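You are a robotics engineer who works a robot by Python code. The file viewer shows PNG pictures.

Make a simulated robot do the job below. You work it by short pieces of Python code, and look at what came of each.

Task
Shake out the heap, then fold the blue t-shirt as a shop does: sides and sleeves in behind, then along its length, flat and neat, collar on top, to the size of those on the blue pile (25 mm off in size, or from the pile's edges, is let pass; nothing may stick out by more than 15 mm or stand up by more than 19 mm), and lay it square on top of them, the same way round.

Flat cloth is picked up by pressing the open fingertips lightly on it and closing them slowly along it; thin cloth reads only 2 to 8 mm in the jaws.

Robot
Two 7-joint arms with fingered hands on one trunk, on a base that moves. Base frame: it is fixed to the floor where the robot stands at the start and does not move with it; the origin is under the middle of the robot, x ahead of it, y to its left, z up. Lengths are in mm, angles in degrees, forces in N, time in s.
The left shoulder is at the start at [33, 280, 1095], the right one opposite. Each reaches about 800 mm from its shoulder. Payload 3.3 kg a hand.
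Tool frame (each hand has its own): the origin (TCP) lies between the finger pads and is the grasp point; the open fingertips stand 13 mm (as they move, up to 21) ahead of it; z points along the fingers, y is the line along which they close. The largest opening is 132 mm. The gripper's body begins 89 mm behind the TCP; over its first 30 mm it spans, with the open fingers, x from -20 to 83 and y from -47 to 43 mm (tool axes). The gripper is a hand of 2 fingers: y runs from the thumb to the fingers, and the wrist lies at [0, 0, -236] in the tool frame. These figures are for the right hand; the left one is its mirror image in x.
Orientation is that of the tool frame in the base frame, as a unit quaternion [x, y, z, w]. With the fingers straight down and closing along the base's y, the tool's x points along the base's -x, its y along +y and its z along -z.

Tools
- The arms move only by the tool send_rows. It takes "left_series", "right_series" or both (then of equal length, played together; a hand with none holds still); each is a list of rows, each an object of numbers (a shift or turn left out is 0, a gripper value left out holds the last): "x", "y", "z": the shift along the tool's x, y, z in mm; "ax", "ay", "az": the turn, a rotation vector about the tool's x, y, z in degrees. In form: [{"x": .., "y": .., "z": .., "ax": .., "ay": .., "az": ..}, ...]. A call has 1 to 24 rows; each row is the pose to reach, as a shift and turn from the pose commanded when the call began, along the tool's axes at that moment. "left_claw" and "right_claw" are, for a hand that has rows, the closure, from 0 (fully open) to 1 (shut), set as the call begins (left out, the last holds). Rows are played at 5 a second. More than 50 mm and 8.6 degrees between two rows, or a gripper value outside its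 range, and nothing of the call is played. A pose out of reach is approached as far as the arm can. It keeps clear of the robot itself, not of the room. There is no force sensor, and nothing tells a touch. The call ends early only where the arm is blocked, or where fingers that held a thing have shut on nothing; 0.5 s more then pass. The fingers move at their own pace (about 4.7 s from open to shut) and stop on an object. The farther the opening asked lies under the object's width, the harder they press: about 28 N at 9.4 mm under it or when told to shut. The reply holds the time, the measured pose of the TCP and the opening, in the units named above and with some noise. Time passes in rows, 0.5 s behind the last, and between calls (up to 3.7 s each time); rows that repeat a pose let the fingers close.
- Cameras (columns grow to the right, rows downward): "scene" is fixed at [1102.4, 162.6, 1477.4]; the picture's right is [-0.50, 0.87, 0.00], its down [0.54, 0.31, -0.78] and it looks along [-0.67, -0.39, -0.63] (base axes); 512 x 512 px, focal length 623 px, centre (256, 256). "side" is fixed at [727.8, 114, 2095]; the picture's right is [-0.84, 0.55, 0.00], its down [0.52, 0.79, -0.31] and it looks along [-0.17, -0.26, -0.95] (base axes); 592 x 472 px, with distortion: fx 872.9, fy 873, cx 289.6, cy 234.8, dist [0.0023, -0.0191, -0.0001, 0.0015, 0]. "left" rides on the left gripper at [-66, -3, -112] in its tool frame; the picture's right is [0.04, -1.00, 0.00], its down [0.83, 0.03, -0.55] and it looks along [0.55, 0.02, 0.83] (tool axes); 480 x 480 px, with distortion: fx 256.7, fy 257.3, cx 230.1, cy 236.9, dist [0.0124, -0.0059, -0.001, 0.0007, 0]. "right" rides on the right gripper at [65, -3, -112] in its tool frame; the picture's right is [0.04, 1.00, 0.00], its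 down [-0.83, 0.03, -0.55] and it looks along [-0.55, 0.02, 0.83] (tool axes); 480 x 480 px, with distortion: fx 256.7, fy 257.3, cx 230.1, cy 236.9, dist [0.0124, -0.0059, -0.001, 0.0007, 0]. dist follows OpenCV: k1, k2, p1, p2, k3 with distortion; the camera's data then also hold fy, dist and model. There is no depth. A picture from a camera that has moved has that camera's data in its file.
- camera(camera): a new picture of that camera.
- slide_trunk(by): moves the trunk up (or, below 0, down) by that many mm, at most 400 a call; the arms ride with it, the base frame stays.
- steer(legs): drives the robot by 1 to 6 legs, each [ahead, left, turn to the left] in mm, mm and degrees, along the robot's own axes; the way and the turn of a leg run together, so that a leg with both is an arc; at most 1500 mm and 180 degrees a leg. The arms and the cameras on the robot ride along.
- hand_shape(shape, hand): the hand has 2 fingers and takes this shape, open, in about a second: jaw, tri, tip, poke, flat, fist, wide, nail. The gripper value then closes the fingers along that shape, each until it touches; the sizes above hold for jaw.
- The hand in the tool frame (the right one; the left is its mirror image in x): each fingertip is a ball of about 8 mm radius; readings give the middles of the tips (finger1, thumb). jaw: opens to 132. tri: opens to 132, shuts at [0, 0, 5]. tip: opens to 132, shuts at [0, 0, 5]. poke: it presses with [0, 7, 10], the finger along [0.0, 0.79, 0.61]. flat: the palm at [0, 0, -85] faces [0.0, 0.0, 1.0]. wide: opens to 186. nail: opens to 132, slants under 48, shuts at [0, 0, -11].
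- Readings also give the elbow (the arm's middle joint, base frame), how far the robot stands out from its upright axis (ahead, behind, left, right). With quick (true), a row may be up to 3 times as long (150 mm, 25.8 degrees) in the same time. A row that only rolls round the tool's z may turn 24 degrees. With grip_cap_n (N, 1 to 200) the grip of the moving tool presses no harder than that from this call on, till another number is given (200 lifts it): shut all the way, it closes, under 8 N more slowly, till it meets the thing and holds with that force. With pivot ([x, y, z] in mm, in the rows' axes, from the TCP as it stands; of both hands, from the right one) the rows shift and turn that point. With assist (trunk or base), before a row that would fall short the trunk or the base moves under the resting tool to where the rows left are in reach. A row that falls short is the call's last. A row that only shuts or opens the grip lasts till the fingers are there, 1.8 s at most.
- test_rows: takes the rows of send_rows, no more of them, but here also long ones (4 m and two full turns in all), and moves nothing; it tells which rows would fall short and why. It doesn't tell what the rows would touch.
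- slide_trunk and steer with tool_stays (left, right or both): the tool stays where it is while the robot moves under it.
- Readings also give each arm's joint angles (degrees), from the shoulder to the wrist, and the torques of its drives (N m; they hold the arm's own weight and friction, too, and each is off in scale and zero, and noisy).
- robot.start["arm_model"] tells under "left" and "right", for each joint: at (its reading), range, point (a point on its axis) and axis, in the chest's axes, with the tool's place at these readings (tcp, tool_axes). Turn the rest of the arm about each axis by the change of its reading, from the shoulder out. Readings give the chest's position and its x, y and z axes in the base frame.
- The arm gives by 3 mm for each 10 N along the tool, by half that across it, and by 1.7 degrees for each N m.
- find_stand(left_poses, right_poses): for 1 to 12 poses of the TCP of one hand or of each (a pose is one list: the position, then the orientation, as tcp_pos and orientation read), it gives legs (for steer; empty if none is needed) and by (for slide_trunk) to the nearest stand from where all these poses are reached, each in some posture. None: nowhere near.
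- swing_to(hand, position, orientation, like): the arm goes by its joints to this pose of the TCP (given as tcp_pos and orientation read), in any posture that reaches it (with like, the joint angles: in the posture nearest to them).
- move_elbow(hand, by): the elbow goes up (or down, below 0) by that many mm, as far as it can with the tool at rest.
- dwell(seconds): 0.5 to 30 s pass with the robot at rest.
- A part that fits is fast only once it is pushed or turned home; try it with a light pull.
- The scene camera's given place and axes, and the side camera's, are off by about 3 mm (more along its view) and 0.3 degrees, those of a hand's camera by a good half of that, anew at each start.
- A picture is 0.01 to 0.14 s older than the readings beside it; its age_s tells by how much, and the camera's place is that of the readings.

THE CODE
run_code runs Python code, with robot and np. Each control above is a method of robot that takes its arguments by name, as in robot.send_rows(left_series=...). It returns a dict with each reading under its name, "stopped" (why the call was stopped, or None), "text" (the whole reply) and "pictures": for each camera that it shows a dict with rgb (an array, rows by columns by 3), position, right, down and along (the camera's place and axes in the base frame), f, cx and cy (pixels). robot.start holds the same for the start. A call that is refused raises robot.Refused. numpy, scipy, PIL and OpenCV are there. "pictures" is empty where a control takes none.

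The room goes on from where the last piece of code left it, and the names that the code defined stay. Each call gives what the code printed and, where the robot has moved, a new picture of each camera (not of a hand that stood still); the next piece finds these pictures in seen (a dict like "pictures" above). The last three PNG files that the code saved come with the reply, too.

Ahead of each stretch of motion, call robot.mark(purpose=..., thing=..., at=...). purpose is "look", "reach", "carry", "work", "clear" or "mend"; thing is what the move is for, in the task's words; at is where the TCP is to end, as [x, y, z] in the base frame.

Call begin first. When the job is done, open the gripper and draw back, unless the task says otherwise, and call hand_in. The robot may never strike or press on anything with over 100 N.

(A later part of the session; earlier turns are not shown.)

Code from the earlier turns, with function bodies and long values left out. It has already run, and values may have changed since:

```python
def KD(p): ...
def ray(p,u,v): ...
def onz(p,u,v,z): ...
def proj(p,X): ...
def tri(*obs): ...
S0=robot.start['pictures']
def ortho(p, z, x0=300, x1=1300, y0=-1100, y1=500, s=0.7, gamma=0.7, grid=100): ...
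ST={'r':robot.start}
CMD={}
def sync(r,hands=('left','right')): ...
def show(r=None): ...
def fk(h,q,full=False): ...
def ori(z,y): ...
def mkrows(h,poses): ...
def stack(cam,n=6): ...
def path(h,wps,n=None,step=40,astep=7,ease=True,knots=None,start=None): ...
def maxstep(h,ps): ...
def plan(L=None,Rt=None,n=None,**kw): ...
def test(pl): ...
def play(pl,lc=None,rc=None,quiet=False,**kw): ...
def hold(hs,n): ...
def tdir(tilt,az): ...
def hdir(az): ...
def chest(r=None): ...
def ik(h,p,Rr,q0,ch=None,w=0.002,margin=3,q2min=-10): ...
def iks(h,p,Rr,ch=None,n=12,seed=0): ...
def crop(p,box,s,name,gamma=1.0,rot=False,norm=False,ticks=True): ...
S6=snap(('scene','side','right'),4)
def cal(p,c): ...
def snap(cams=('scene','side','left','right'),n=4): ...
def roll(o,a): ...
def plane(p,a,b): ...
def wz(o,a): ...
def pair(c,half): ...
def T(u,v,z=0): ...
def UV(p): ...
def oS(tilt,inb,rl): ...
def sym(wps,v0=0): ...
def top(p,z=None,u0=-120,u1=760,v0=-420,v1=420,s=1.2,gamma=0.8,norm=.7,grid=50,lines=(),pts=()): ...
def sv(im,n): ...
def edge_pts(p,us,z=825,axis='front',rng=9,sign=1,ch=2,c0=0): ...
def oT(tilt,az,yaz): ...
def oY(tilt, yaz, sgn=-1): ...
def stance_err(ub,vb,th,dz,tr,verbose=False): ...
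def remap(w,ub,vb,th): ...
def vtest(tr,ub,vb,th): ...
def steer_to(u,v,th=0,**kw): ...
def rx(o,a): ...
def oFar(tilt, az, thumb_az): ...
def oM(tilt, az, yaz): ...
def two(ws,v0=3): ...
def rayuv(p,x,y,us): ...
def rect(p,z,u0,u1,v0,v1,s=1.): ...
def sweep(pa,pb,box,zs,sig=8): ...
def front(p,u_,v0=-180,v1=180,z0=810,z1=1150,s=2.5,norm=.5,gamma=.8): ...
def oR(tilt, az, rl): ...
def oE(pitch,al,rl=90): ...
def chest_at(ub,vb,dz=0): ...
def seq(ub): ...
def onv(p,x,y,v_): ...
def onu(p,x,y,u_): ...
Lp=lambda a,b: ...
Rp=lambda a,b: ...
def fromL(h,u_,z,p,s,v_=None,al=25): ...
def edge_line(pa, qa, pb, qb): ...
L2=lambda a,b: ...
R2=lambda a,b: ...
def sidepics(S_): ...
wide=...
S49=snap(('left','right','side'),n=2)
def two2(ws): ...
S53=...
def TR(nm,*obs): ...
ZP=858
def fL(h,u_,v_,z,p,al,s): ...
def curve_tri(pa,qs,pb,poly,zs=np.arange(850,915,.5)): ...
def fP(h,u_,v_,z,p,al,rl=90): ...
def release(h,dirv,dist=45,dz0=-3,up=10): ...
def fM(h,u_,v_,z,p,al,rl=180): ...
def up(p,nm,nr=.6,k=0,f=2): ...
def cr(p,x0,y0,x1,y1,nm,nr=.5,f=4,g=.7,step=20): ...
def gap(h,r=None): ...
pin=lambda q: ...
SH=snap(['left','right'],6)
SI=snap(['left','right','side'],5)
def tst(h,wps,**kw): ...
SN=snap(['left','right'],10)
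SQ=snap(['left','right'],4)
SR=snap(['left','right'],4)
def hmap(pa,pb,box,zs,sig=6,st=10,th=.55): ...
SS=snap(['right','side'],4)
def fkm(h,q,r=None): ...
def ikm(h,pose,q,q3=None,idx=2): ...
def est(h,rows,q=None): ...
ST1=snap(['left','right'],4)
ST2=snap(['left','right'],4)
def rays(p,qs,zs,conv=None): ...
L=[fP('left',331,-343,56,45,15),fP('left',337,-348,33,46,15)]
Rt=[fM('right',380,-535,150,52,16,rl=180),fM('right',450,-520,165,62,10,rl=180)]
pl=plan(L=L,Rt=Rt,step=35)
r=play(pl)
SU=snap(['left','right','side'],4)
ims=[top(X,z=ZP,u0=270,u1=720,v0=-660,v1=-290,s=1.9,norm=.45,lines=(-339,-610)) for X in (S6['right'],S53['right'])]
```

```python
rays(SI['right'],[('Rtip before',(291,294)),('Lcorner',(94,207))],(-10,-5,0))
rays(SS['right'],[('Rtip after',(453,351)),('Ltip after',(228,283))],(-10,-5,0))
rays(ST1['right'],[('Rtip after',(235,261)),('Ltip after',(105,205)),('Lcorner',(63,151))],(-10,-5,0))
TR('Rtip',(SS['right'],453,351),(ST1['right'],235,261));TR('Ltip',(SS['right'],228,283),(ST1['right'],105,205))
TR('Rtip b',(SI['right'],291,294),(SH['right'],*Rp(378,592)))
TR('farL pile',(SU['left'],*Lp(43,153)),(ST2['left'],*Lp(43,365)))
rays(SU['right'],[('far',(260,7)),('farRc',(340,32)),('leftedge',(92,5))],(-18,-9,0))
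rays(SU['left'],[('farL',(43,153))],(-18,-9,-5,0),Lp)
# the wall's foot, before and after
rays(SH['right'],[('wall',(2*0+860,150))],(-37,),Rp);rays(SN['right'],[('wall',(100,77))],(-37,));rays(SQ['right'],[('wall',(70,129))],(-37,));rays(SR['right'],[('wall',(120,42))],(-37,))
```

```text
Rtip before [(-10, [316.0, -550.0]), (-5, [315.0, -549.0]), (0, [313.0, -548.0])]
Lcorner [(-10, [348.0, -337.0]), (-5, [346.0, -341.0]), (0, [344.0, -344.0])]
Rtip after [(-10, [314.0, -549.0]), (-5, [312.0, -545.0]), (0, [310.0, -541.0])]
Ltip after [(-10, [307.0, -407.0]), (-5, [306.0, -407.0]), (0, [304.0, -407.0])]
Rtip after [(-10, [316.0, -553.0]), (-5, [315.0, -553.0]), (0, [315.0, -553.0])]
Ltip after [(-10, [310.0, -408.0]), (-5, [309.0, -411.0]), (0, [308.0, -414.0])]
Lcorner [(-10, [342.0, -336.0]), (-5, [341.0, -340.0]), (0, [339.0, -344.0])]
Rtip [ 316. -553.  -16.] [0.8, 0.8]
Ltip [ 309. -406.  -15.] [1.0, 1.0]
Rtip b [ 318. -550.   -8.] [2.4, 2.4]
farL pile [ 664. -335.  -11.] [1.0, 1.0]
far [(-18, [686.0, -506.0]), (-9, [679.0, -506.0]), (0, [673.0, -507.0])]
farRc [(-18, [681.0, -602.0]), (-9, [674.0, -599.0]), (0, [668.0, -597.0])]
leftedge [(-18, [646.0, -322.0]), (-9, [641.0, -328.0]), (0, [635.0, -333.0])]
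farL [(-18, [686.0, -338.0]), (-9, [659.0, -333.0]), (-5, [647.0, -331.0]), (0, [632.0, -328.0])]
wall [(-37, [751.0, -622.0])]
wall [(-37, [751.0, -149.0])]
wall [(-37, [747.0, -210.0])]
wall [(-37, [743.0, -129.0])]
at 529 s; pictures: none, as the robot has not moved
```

```python
pl=plan(Rt=[fM('right',415,-545,100,52,14),fM('right',402,-548,62,46,15)],step=35)
r=test(pl);assert 'every row' in r['text']
robot.mark(purpose='mend',thing='blue t-shirt',at=[float(x) for x in pl['right'][-1][0]])
r=play(pl)
SV=snap(['right'],6);up(SV['right'],'b.png',.45);print(UV(SV['right']['position']))
_=hmap(SU['right'],SV['right'],(330,640,-620,-400),np.arange(0,70),7)
```

```text
TEST 6 rows: every row is in reach
right fingertips at the last pose, as now bent (base frame): [[834.0, -704.0, 920.0], [825.0, -658.0, 920.0]]
t 530.2 stopped None base [296.9, -563.9, -3.4] chest [313.3, -562.4, 1097.4] [0.9963, -0.056, -0.0656]
  left [773.7, -476.9, 895.7] z [ 0.66 -0.22 -0.72] y [-0.68  0.23 -0.7 ] w 0.0 q [120.4, 17.4, -113.7, 124.5, -63.0, -31.7, -0.6] elb [607.0, -236.0, 1216.0]
  right [825.6, -683.5, 923.0] z [ 0.68  0.14 -0.72] y [ 0.2  -0.98 -0.  ] w 31.9 q [117.6, 16.3, -108.3, 105.8, -60.8, -23.7, -106.3] elb [575.0, -914.0, 1206.0]
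  err right [-0.8 -0.7 -0.6] 0.2
[ 367.80534205 -553.89830326 1047.8       ]
640   .   .   .   .   .   .   .   .   .   .   .   .   .   .   .   .   .   .   .   .   .   2
630   .   .   .   .   .   .   .   .   .   .   .   .   .   .   .   .   .   .   .   .   .   .
620   .   .   .   .   .   .   .   .   5   5   .   .   .   .   .   .   .   .   .   .   .   .
610   .   .   .   .   .   .   .   .   6   5   .   .  24   .   .   .   .   .   .   .   .  15
600   .   .   .   .   .   .   .   .   .   .   .   .  24   .   .   .   .   .   .   .  17  19
590   .   .   .   .   .   .   .   .   .   .   .   .  24   .   .   .   .   .   .   .  21  25
580   .   .   .   .  23   .   .   .   .   .   .   .   .   .   .   .   .   .   .  25  28  29
570   .   .   .   .   .   .   .  22   .   .   .   .   .   .   .   .   .   .   .  31  28  27
560   .   .   .   .   .   .   .   .   .   .   .   .   .   .   .   .   .   .   .  24  24  25
550   .   .   .   .   .   .   .   0   0   0   .   .  38  37  37   .   .   .   .  24  24  24
540   .   .   .   .   .  42   0   1   6   5   .   .  38  38  31  30   .   .  31  24  23  24
530   .   .   .   .   .  42  25  16  35  21   .   .   .  37  31  30  30   .  32  25  23  20
520   .   .   .   .   .   .  34  37  30  29  46   .  39   .  32  31  31  32  31  28  27  25
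510   .   .   .   .   .  38  38  38  31  31  32  40  39   .   .   .  32  32  31  30  29  26
500   .   .   .  57  43  41  39  38  30  30  31  38  40   .   .   .  34  33  31  31  29   9
490   .  55  56  56  46  42  40  30  30  30  30  33  40  42  43  44  44   .  31  29  17   6
480  56  56  56  48  46  43  39  32  31  30  30  33  43  43  44  46  52   .  29  27   5   0
470  57  57  51  49  45  38  35  34  33  31  30   .   .  43   .   .   .   .   .   .   .   .
460  57  57  51  49  43  38  35  34  34  30  30   .   .  42  45   .   .   .   .   .   .   .
450  19  52  50  49  41  38  36   .   .   .   .   .  34  40  43   .   .   .   .   .   .   .
440  19   .   .   .  38  38   .   .   .   .   .  32  33  36  40   .   .   .   .   .   .   .
430  20   .   .   .   .   .   .   .   .   .   .  31  31  33  38   .   .   .  57   .   .   .
420  20   .   .   .   .   .   .   .   .   .   .  69   .  31   .   .   .   .  69  69   .   .
410   .   .   .   .   .   .   .   .   .   .   .   .   .  30   .   .   .   .   .   .   .   .
400   .   .   .   .   .   .   .  31   .   .   .   .   .  28  29   .   .   .   .   .   .   .
390   .   .   .   .   .   .   .  31   .   .   .   .   .  27  27   .   .   .   .   .   0   0
380   .   .   .   .   .   .   .   .   .   .   .   .   .  26  26  26  26   .  32  14   0   0
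370   .   .   .   .   .   .   .   .   .   .   .   .  26  27  27  26  26  26  32  19   7   3
360   .   .   .   .   .   .   .   .  59   .   .   .  28  27  27  26   .  26  22  15  15  15
350   .   .   .   .   .   .   .   .   .   .   .   .   .  26  26  27  23  19  14  10  11  13
340   .   .   .   .   .   .   .   .   .   .  16  16  16  21  23  22  19  15  13  10   9  10
    405 415 425 435 445 455 465 475 485 495 505 515 525 535 545 555 565 575 585 595 605 615
at 530 s; pictures: scene, right, side, b.png
```

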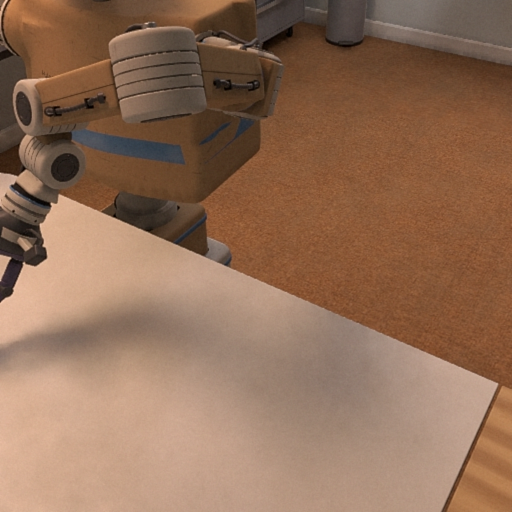

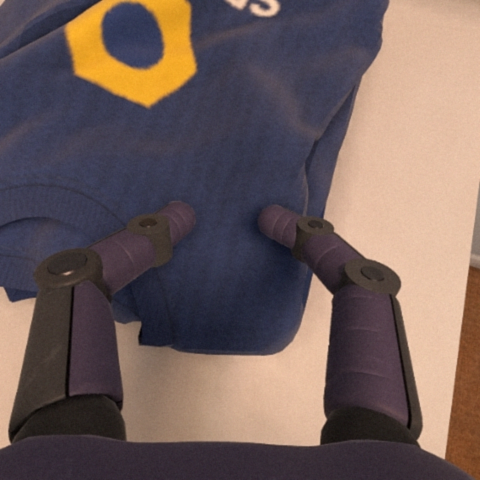

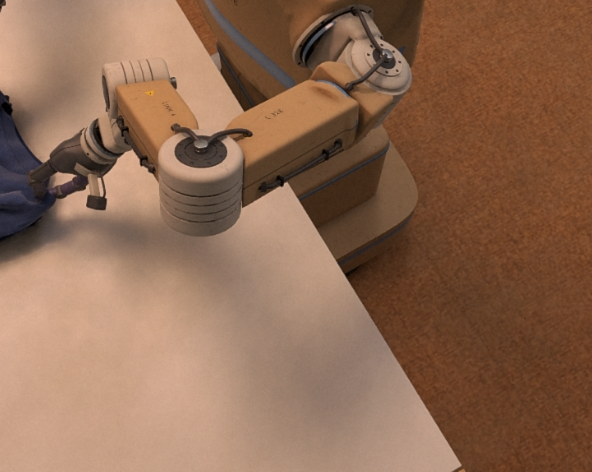

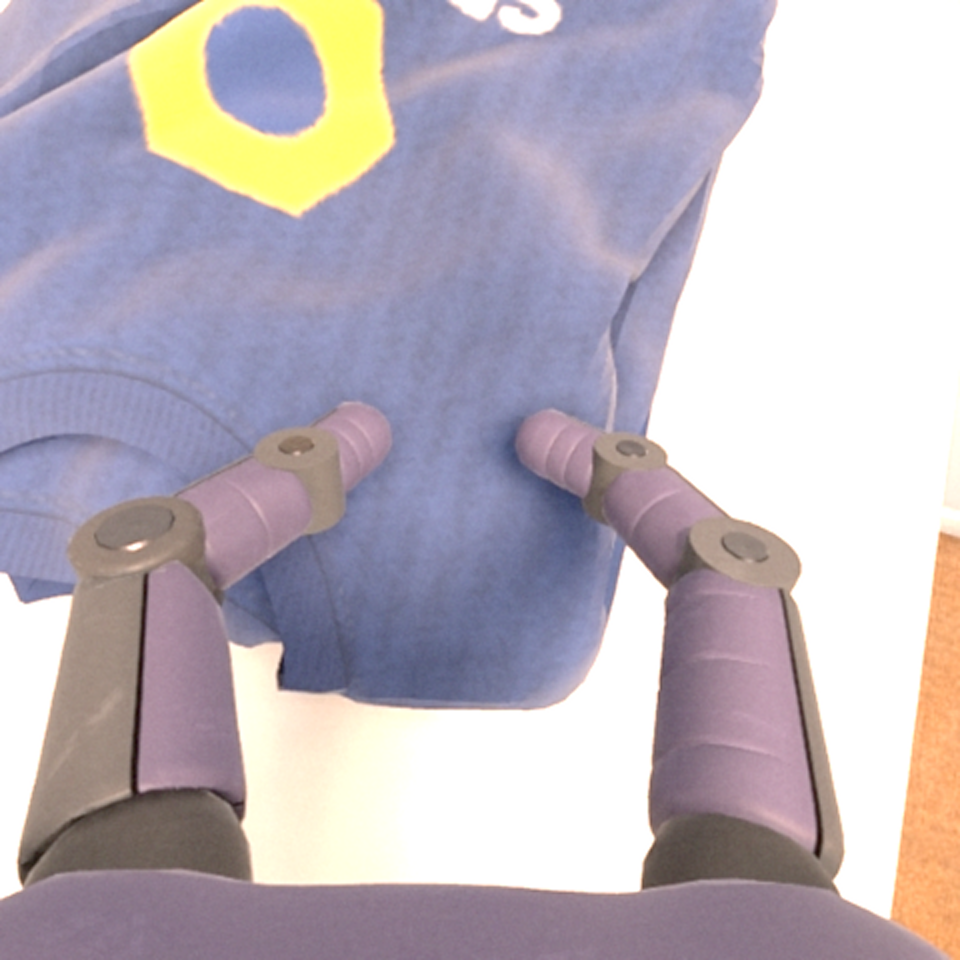

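```python
Rr=path('right',[fM('right',392,-544,30,46,15)],n=4)
Rr+=path('right',[fM('right',399,-570,29,46,15)],start=Rr[-1],n=8)
Lr=[CMD['left']]*4+path('left',[fP('left',345,-367,34,46,15)],n=8)
r=test({'left':Lr,'right':Rr});assert 'every row' in r['text']
robot.mark(purpose='mend',thing='blue t-shirt',at=[float(x) for x in Rr[-1][0]])
r=play({'left':Lr,'right':Rr});gap('left')
SW=snap(['left','right'],4);wide(SW);up(SW['right'],'b.png',.45)
sv(top(SW['right'],z=ZP+25,u0=290,u1=520,v0=-650,v1=-400,s=3.4,norm=.42,lines=(-339,-610),grid=25),'c.png')
```

```text
TEST 12 rows: every row is in reach
left fingertips at the last pose, as now bent (base frame): [[780.0, -497.0, 887.0], [786.0, -499.0, 896.0]]
right fingertips at the last pose, as now bent (base frame): [[830.0, -725.0, 887.0], [820.0, -680.0, 887.0]]
t 533.7 stopped None base [296.9, -563.9, -3.4] chest [313.3, -562.7, 1097.4] [0.9963, -0.056, -0.0656]
  left [780.1, -496.9, 896.6] z [ 0.66 -0.22 -0.72] y [-0.68  0.23 -0.7 ] w 0.0 q [119.7, 13.8, -112.6, 120.3, -63.2, -30.4, -0.7] elb [611.0, -254.0, 1215.0]
  right [822.2, -704.3, 890.6] z [ 0.68  0.14 -0.72] y [ 0.2  -0.98 -0.  ] w 32.2 q [113.7, 20.1, -110.8, 108.6, -57.5, -28.7, -109.1] elb [577.0, -933.0, 1185.0]
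  err left [-0.2 -0.3  0.3] 0.3
  err right [0.2 0.3 0. ] 0.1
left_fingertips [[0.1, 7.7, 6.0], [-0.3, -4.0, 3.8]]
at 536 s; pictures: scene, right, left, side, a.png, b.png, c.png
```

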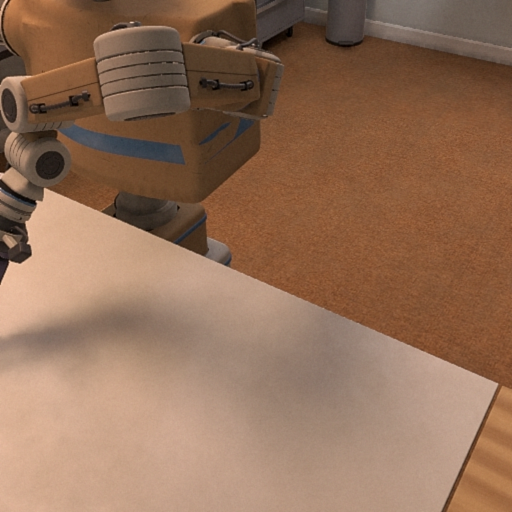

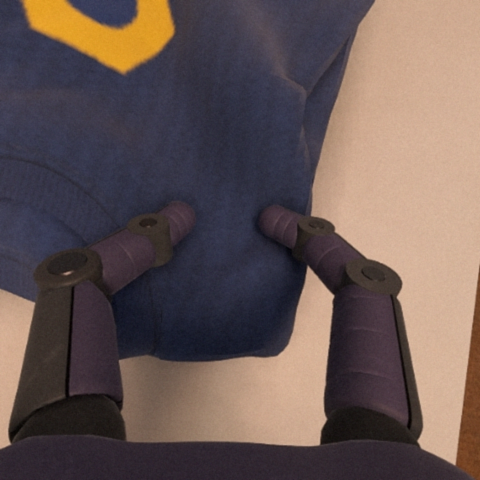

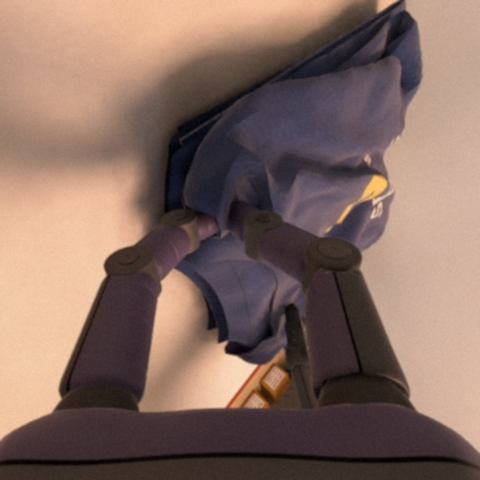

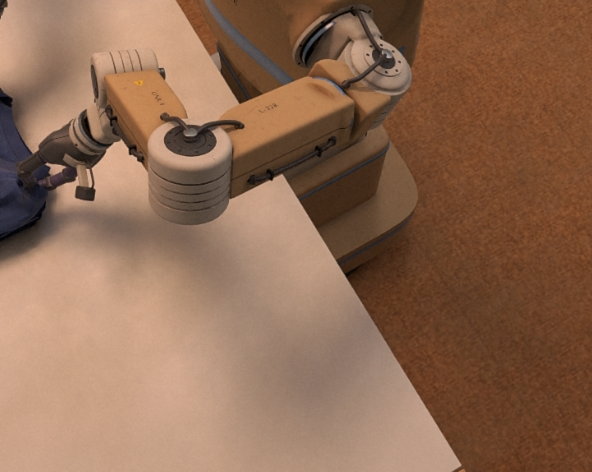

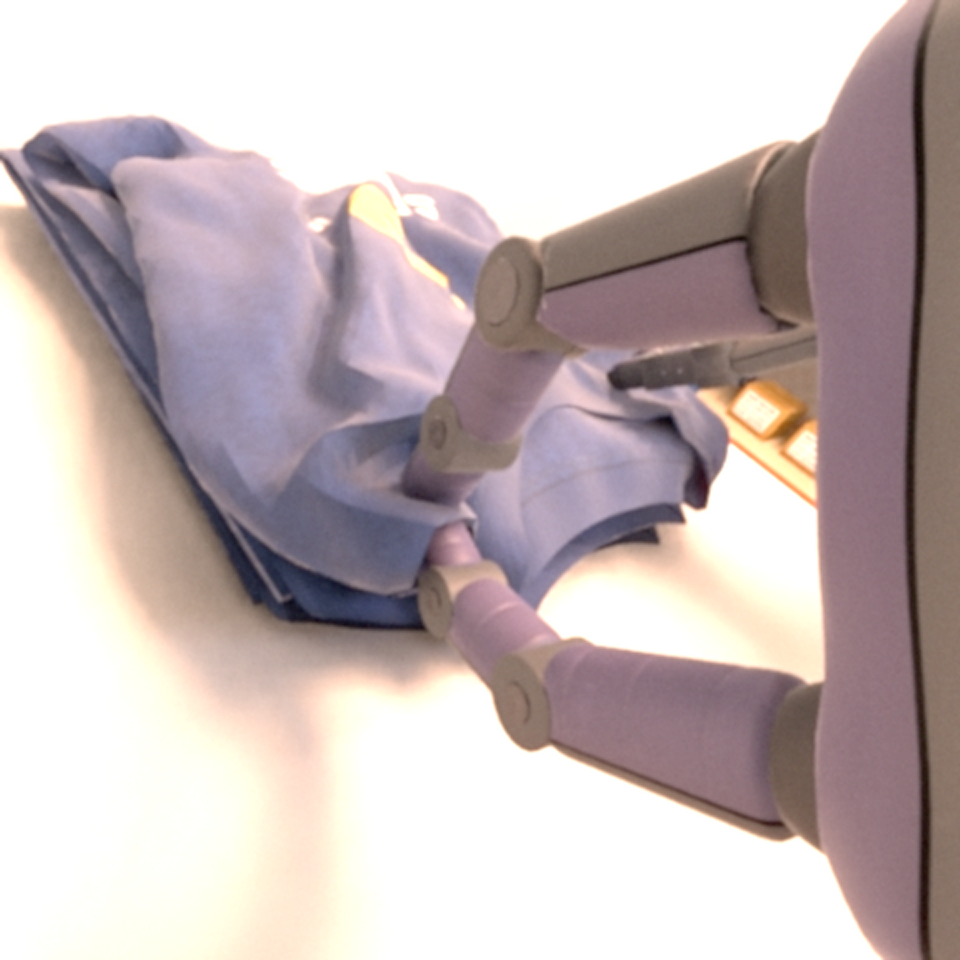

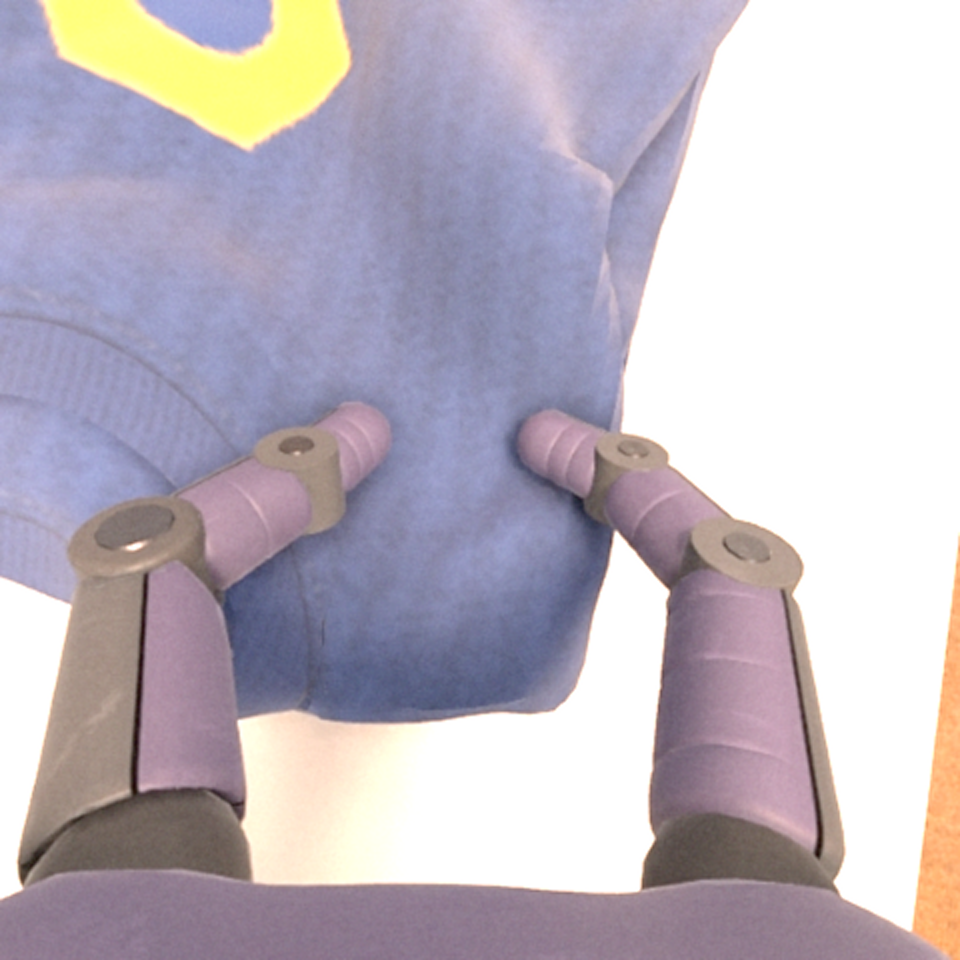

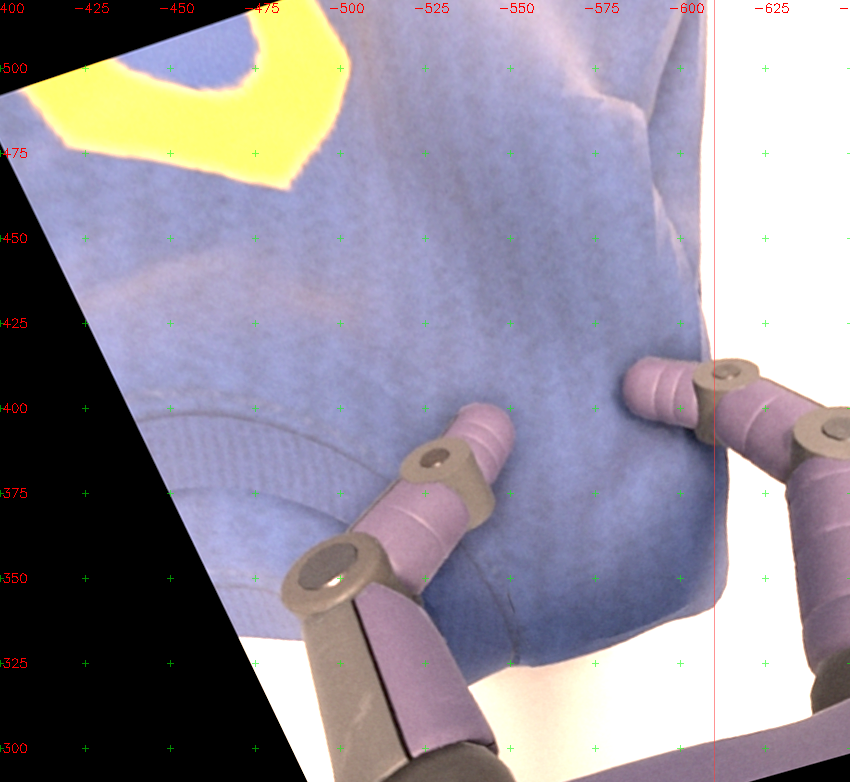

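```python
Rr=path('right',[fM('right',410,-566,58,44,15),fM('right',500,-535,68,38,14),fM('right',543,-520,52,35,14),fM('right',545,-520,34,35,14)],n=11)
Rr+=path('right',[fM('right',572,-535,33,34,14)],start=Rr[-1],n=8)
Lr=[CMD['left']]*11+path('left',[fP('left',350,-370,33,46,15)],n=8)
r=test({'left':Lr,'right':Rr});assert 'every row' in r['text']
robot.mark(purpose='mend',thing='blue t-shirt',at=[float(x) for x in Rr[-1][0]])
r=play({'left':Lr,'right':Rr});gap('left')
SX=snap(['left','right'],4);wide(SX);up(SX['right'],'b.png',.45)
sv(top(SX['right'],z=ZP+25,u0=470,u1=710,v0=-650,v1=-400,s=3.4,norm=.42,lines=(-339,-610),grid=25),'c.png')
```

```text
TEST 19 rows: every row is in reach
left fingertips at the last pose, as now bent (base frame): [[784.0, -500.0, 886.0], [791.0, -502.0, 895.0]]
right fingertips at the last pose, as now bent (base frame): [[1005.0, -703.0, 891.0], [995.0, -655.0, 891.0]]
t 539.9 stopped None base [296.9, -563.9, -3.4] chest [313.9, -562.5, 1097.1] [0.9962, -0.056, -0.0662]
  left [784.8, -500.0, 895.3] z [ 0.66 -0.22 -0.72] y [-0.68  0.23 -0.7 ] w 0.0 q [120.1, 13.1, -113.7, 118.9, -61.7, -30.0, -1.5] elb [610.0, -258.0, 1216.0]
  right [996.8, -679.4, 893.0] z [ 0.82  0.15 -0.56] y [ 0.18 -0.98  0.  ] w 32.5 q [102.0, 5.1, -116.6, 59.5, -30.6, -19.5, -137.7] elb [603.0, -860.0, 1127.0]
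  err left [-0.3 -0.1 -0. ] 0.3
  err right [ 0.6  1.2 -0.8] 0.2
left_fingertips [[0.1, 7.7, 6.0], [-0.3, -4.0, 3.8]]
at 546 s; pictures: scene, right, left, side, a.png, b.png, c.png
```

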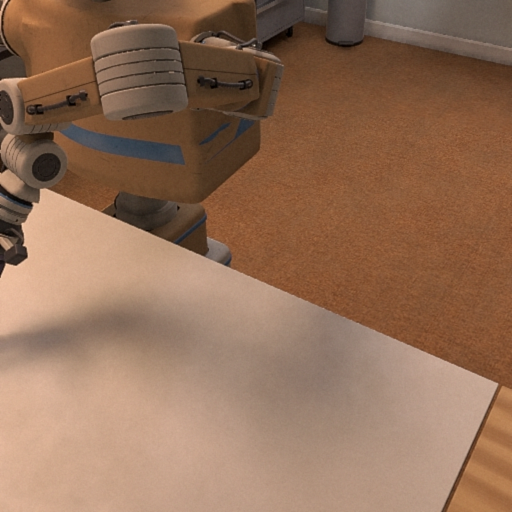

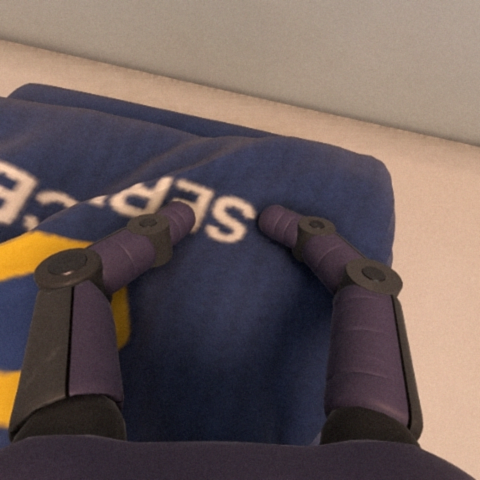

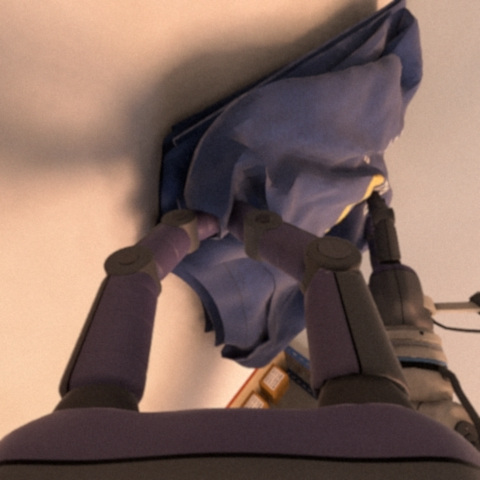

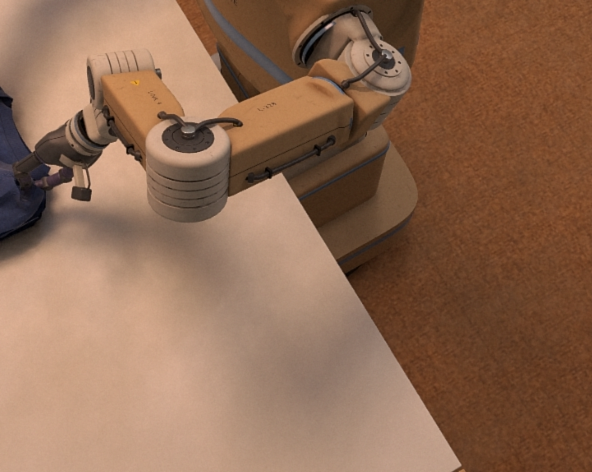

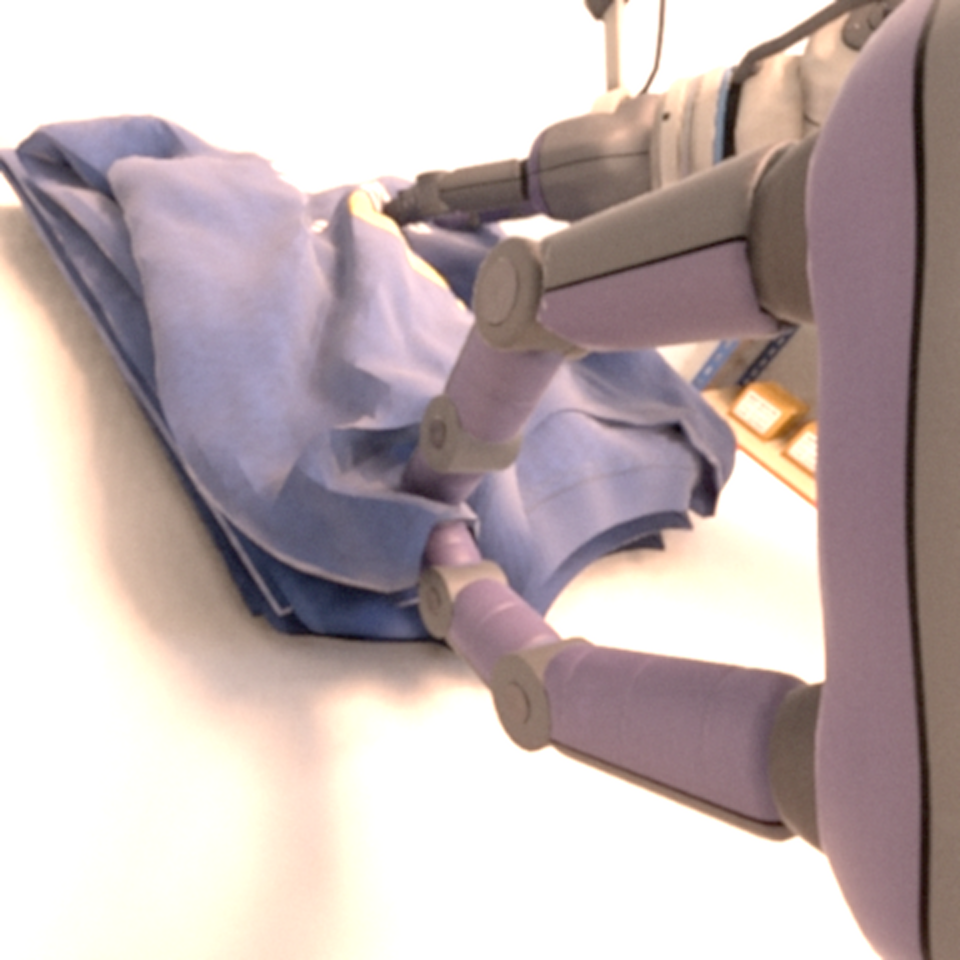

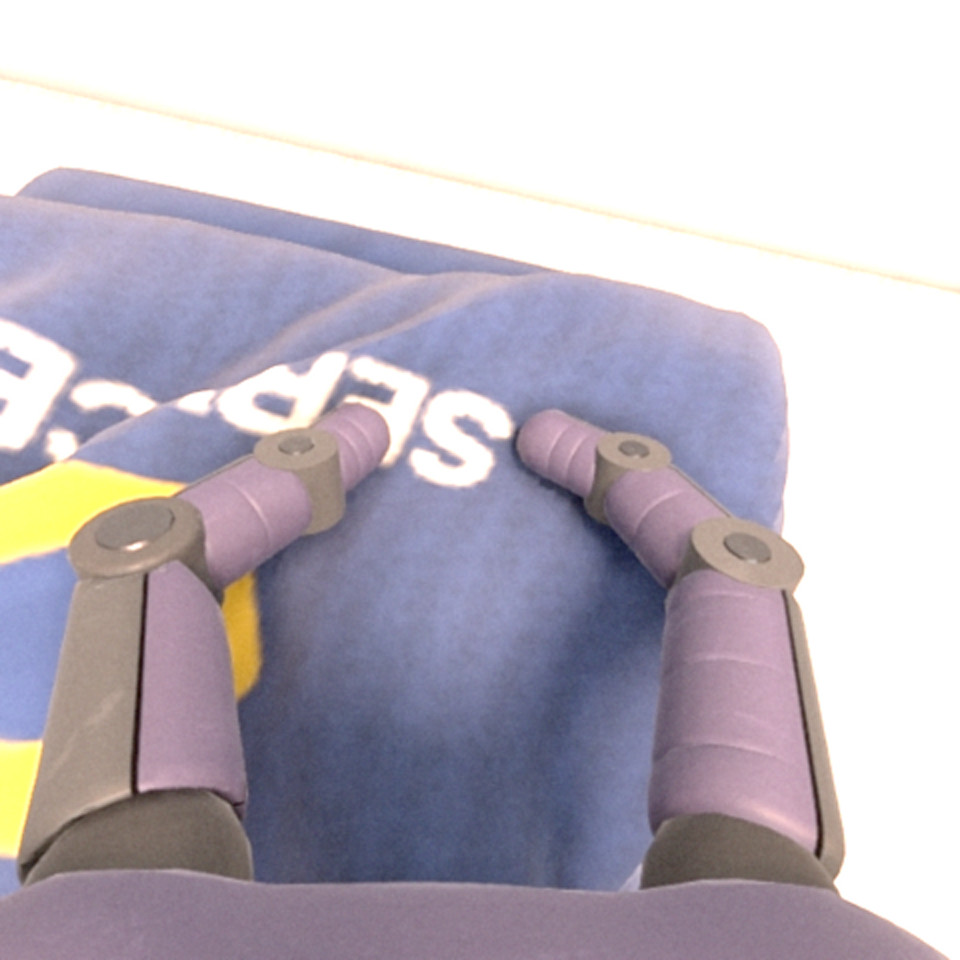

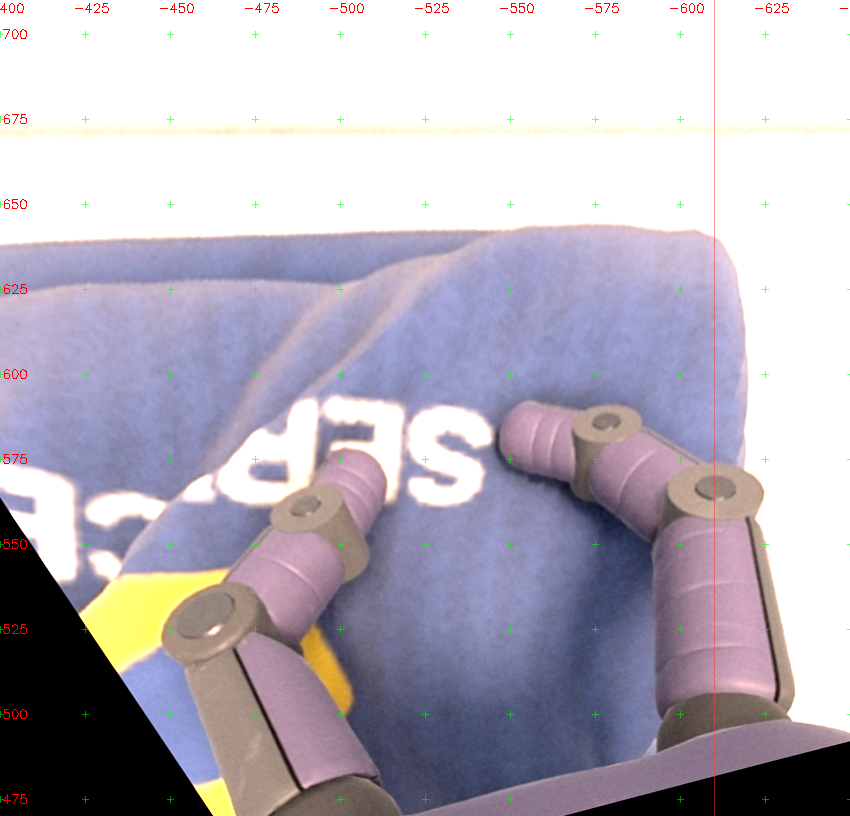

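```python
Rr=path('right',[fM('right',572,-535,26.5,34,14)],n=2)
Rr+=path('right',[fM('right',596,-546,26,33,14)],start=Rr[-1],n=7)
r=test({'right':Rr});assert 'every row' in r['text']
robot.mark(purpose='mend',thing='blue t-shirt',at=[float(x) for x in Rr[-1][0]])
r=play({'right':Rr});gap('left')
SX=snap(['left','right'],4);wide(SX);up(SX['right'],'b.png',.45)
sv(top(SX['right'],z=ZP+25,u0=470,u1=710,v0=-650,v1=-400,s=3.4,norm=.42,lines=(-339,-610),grid=25),'c.png')
```

```text
TEST 9 rows: every row is in reach
right fingertips at the last pose, as now bent (base frame): [[1028.0, -715.0, 884.0], [1019.0, -668.0, 884.0]]
t 553.2 stopped None base [296.9, -563.9, -3.4] chest [313.8, -562.4, 1097.1] [0.9962, -0.056, -0.0662]
  left [784.8, -499.9, 895.3] z [ 0.66 -0.22 -0.72] y [-0.68  0.23 -0.7 ] w 0.0 q [120.0, 13.1, -113.7, 118.9, -61.7, -30.0, -1.5] elb [610.0, -258.0, 1216.0]
  right [1019.5, -692.5, 887.1] z [ 0.82  0.15 -0.54] y [ 0.18 -0.98 -0.  ] w 32.5 q [99.3, 3.4, -118.1, 50.2, -26.4, -14.4, -141.2] elb [605.0, -852.0, 1113.0]
  err right [0.1 0.6 0.4] 0.2
left_fingertips [[0.1, 7.7, 6.0], [-0.3, -4.0, 3.8]]
at 553 s; pictures: scene, right, side, a.png, b.png, c.png
```

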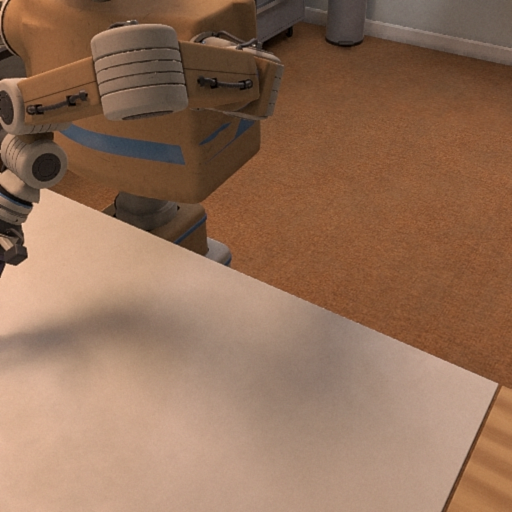

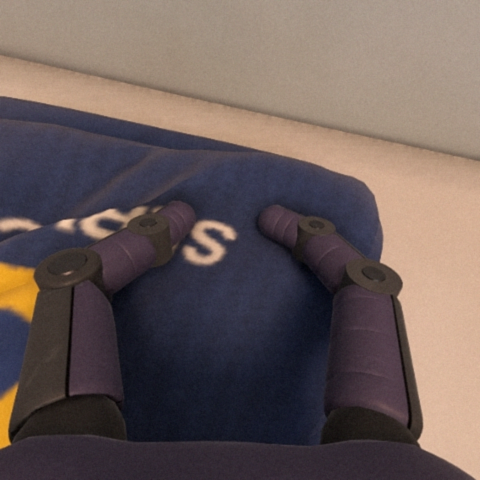

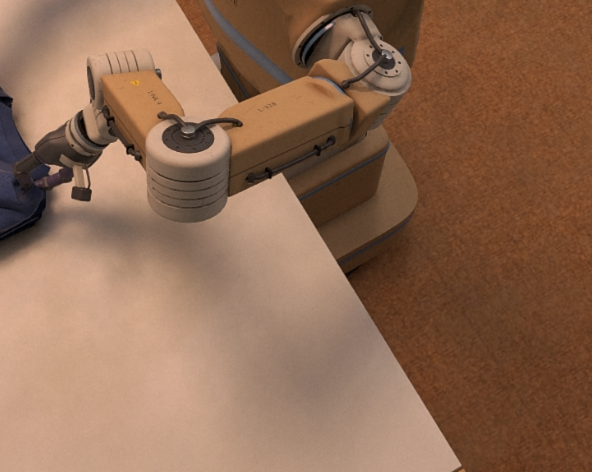

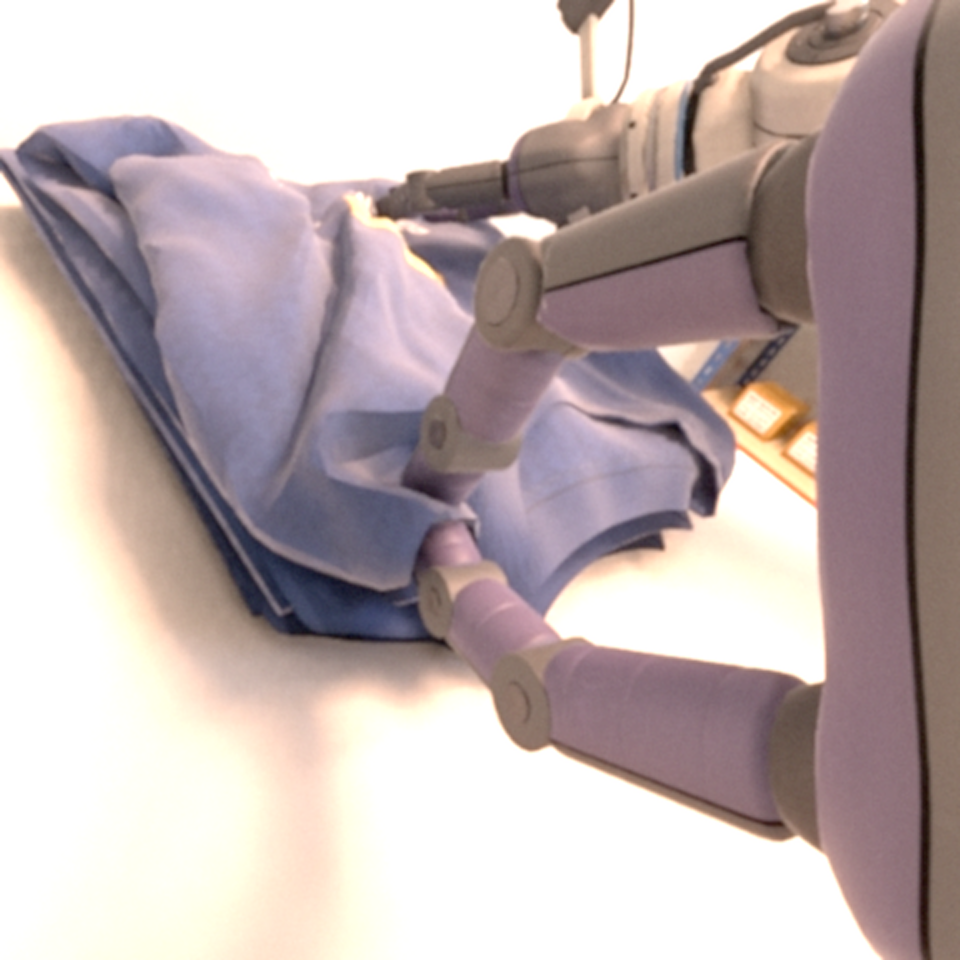

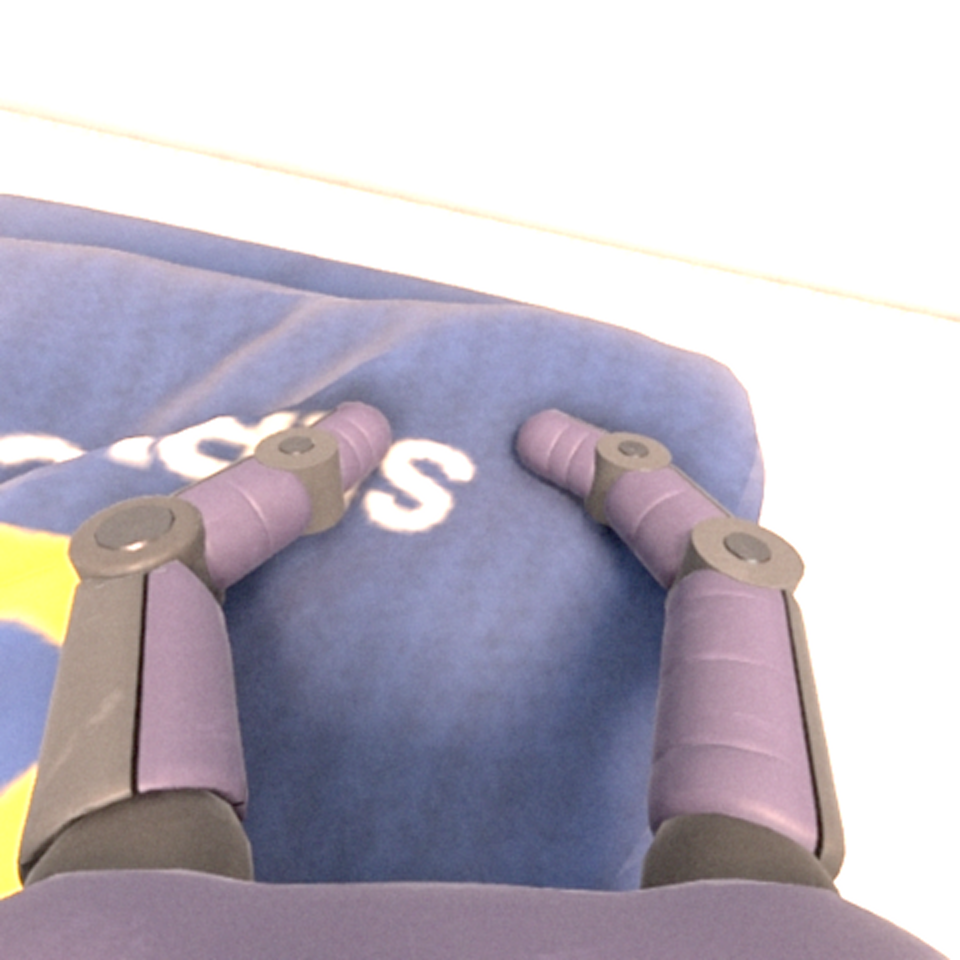

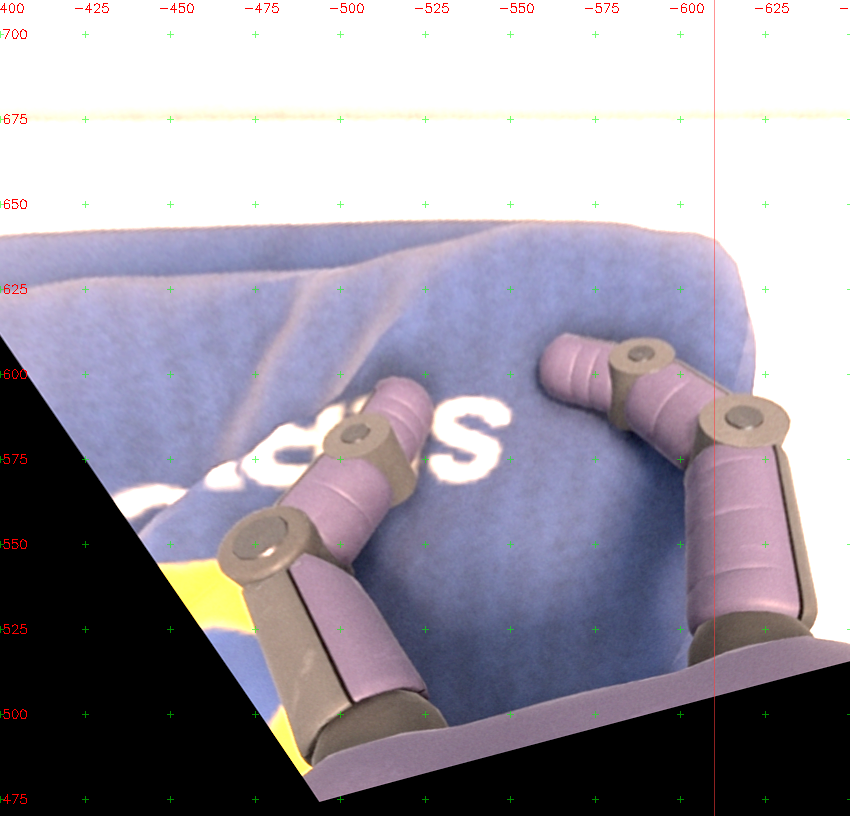

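```python
rel=release('left',(-0.97,0.26),dist=48)
go=path('left',[fM('left',305,-345,90,38,12,rl=125),fM('left',430,-345,105,28,9,rl=170),fM('left',545,-352,72,24,8,rl=180)],start=rel[-1],step=40)
print(len(rel),len(go))
r=test({'left':(rel[-1:]+go)[:24]})
for p,al in ((24,8),(18,4),(14,0)):
    tail=path('left',[fM('left',592,-362,28,p,al),fM('left',655,-355,30,p,al)],start=go[-1],n=8)
    print(p,al);r=test({'left':go[::2]+tail})
```

```text
8 17
TEST 18 rows: every row is in reach
left fingertips at the last pose, as now bent (base frame): [[987.0, -489.0, 930.0], [983.0, -500.0, 931.0]]
24 8
TEST 17 rows: left hand would fall short: row 16, 17 (row 16: the arm is stretched; short by 4.0 mm and 0.0 degrees; the last pose is in reach with the trunk moved by -50.0 mm; with assist the robot looks for a place from which the rows are in reach)
left fingertips at the last pose, as now bent (base frame): [[1097.0, -499.0, 888.0], [1093.0, -510.0, 889.0]]
18 4
TEST 17 rows: left hand would fall short: row 17 (row 17: the arm is stretched; short by 10.0 mm and 0.0 degrees; the last pose is in reach with the trunk moved by -50.0 mm; with assist the robot looks for a place from which the rows are in reach)
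left fingertips at the last pose, as now bent (base frame): [[1096.0, -499.0, 888.0], [1093.0, -510.0, 889.0]]
14 0
TEST 17 rows: left hand would fall short: row 16, 17 (row 16: the arm is stretched; short by 5.0 mm and 0.0 degrees; the last pose is in reach with the trunk moved by -50.0 mm; with assist the robot looks for a place from which the rows are in reach)
left fingertips at the last pose, as now bent (base frame): [[1096.0, -499.0, 888.0], [1093.0, -510.0, 889.0]]
at 553 s; pictures: scene, side
```

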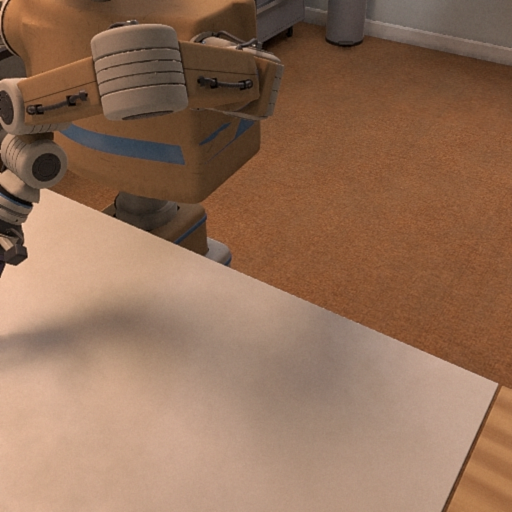

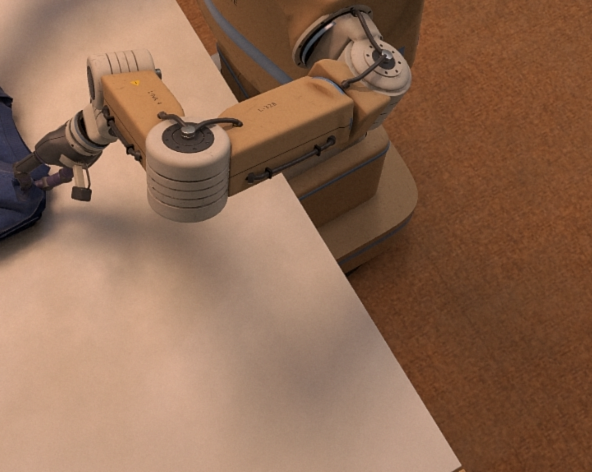

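```python
print(ST['r']['text'][-900:])
SY=snap(['scene','side'],3)
cr(SY['side'],150,0,450,300,'a.png',.7,3,g=.8);cr(SY['scene'],0,60,300,330,'b.png',.7,3,g=.8)
cr(S0['scene'],0,0,512,512,'c.png',.7,2,g=.8,step=50)
```

```text
rtips: [[0.1, 7.7, 6.0], [-0.3, -4.0, 3.8]]
left_joint angles: [120.0, 13.1, -113.7, 118.9, -61.7, -30.0, -1.5]
left_joint torques: [12.57, 1.21, 4.99, -1.66, -0.04, -0.57, 0.02]
left_elbow: [610.0, -258.0, 1216.0]
right_tcp_pos: [1019.5, -692.5, 887.1]
right_orientation: [0.875, 0.079, 0.475, -0.045]
right_grip_width: 32.5
right_shape: jaw
right_fingertips: [[0.3, 24.1, 5.6], [-0.5, -24.4, 4.1]]
right_joint angles: [99.3, 3.4, -118.1, 50.2, -26.4, -14.4, -141.2]
right_joint torques: [17.56, -0.37, 3.94, -2.11, 0.91, -0.49, 0.18]
right_elbow: [605.0, -852.0, 1113.0]
right joints allow a turn about the tool's z of: [290.0, -50.0]
trunk travel left (down, up): [-379.0, 382.0]
robot x, y, heading: [296.9, -563.9, -3.4]
stands out: [750.0, 290.0, 390.0, 350.0]
chest position: [313.8, -562.4, 1097.1]
chest axes: [[0.9962, -0.056, -0.0662], [0.0561, 0.9984, -0.0001], [0.0661, -0.0036, 0.9978]]
at 553 s; pictures: a.png, b.png, c.png
```

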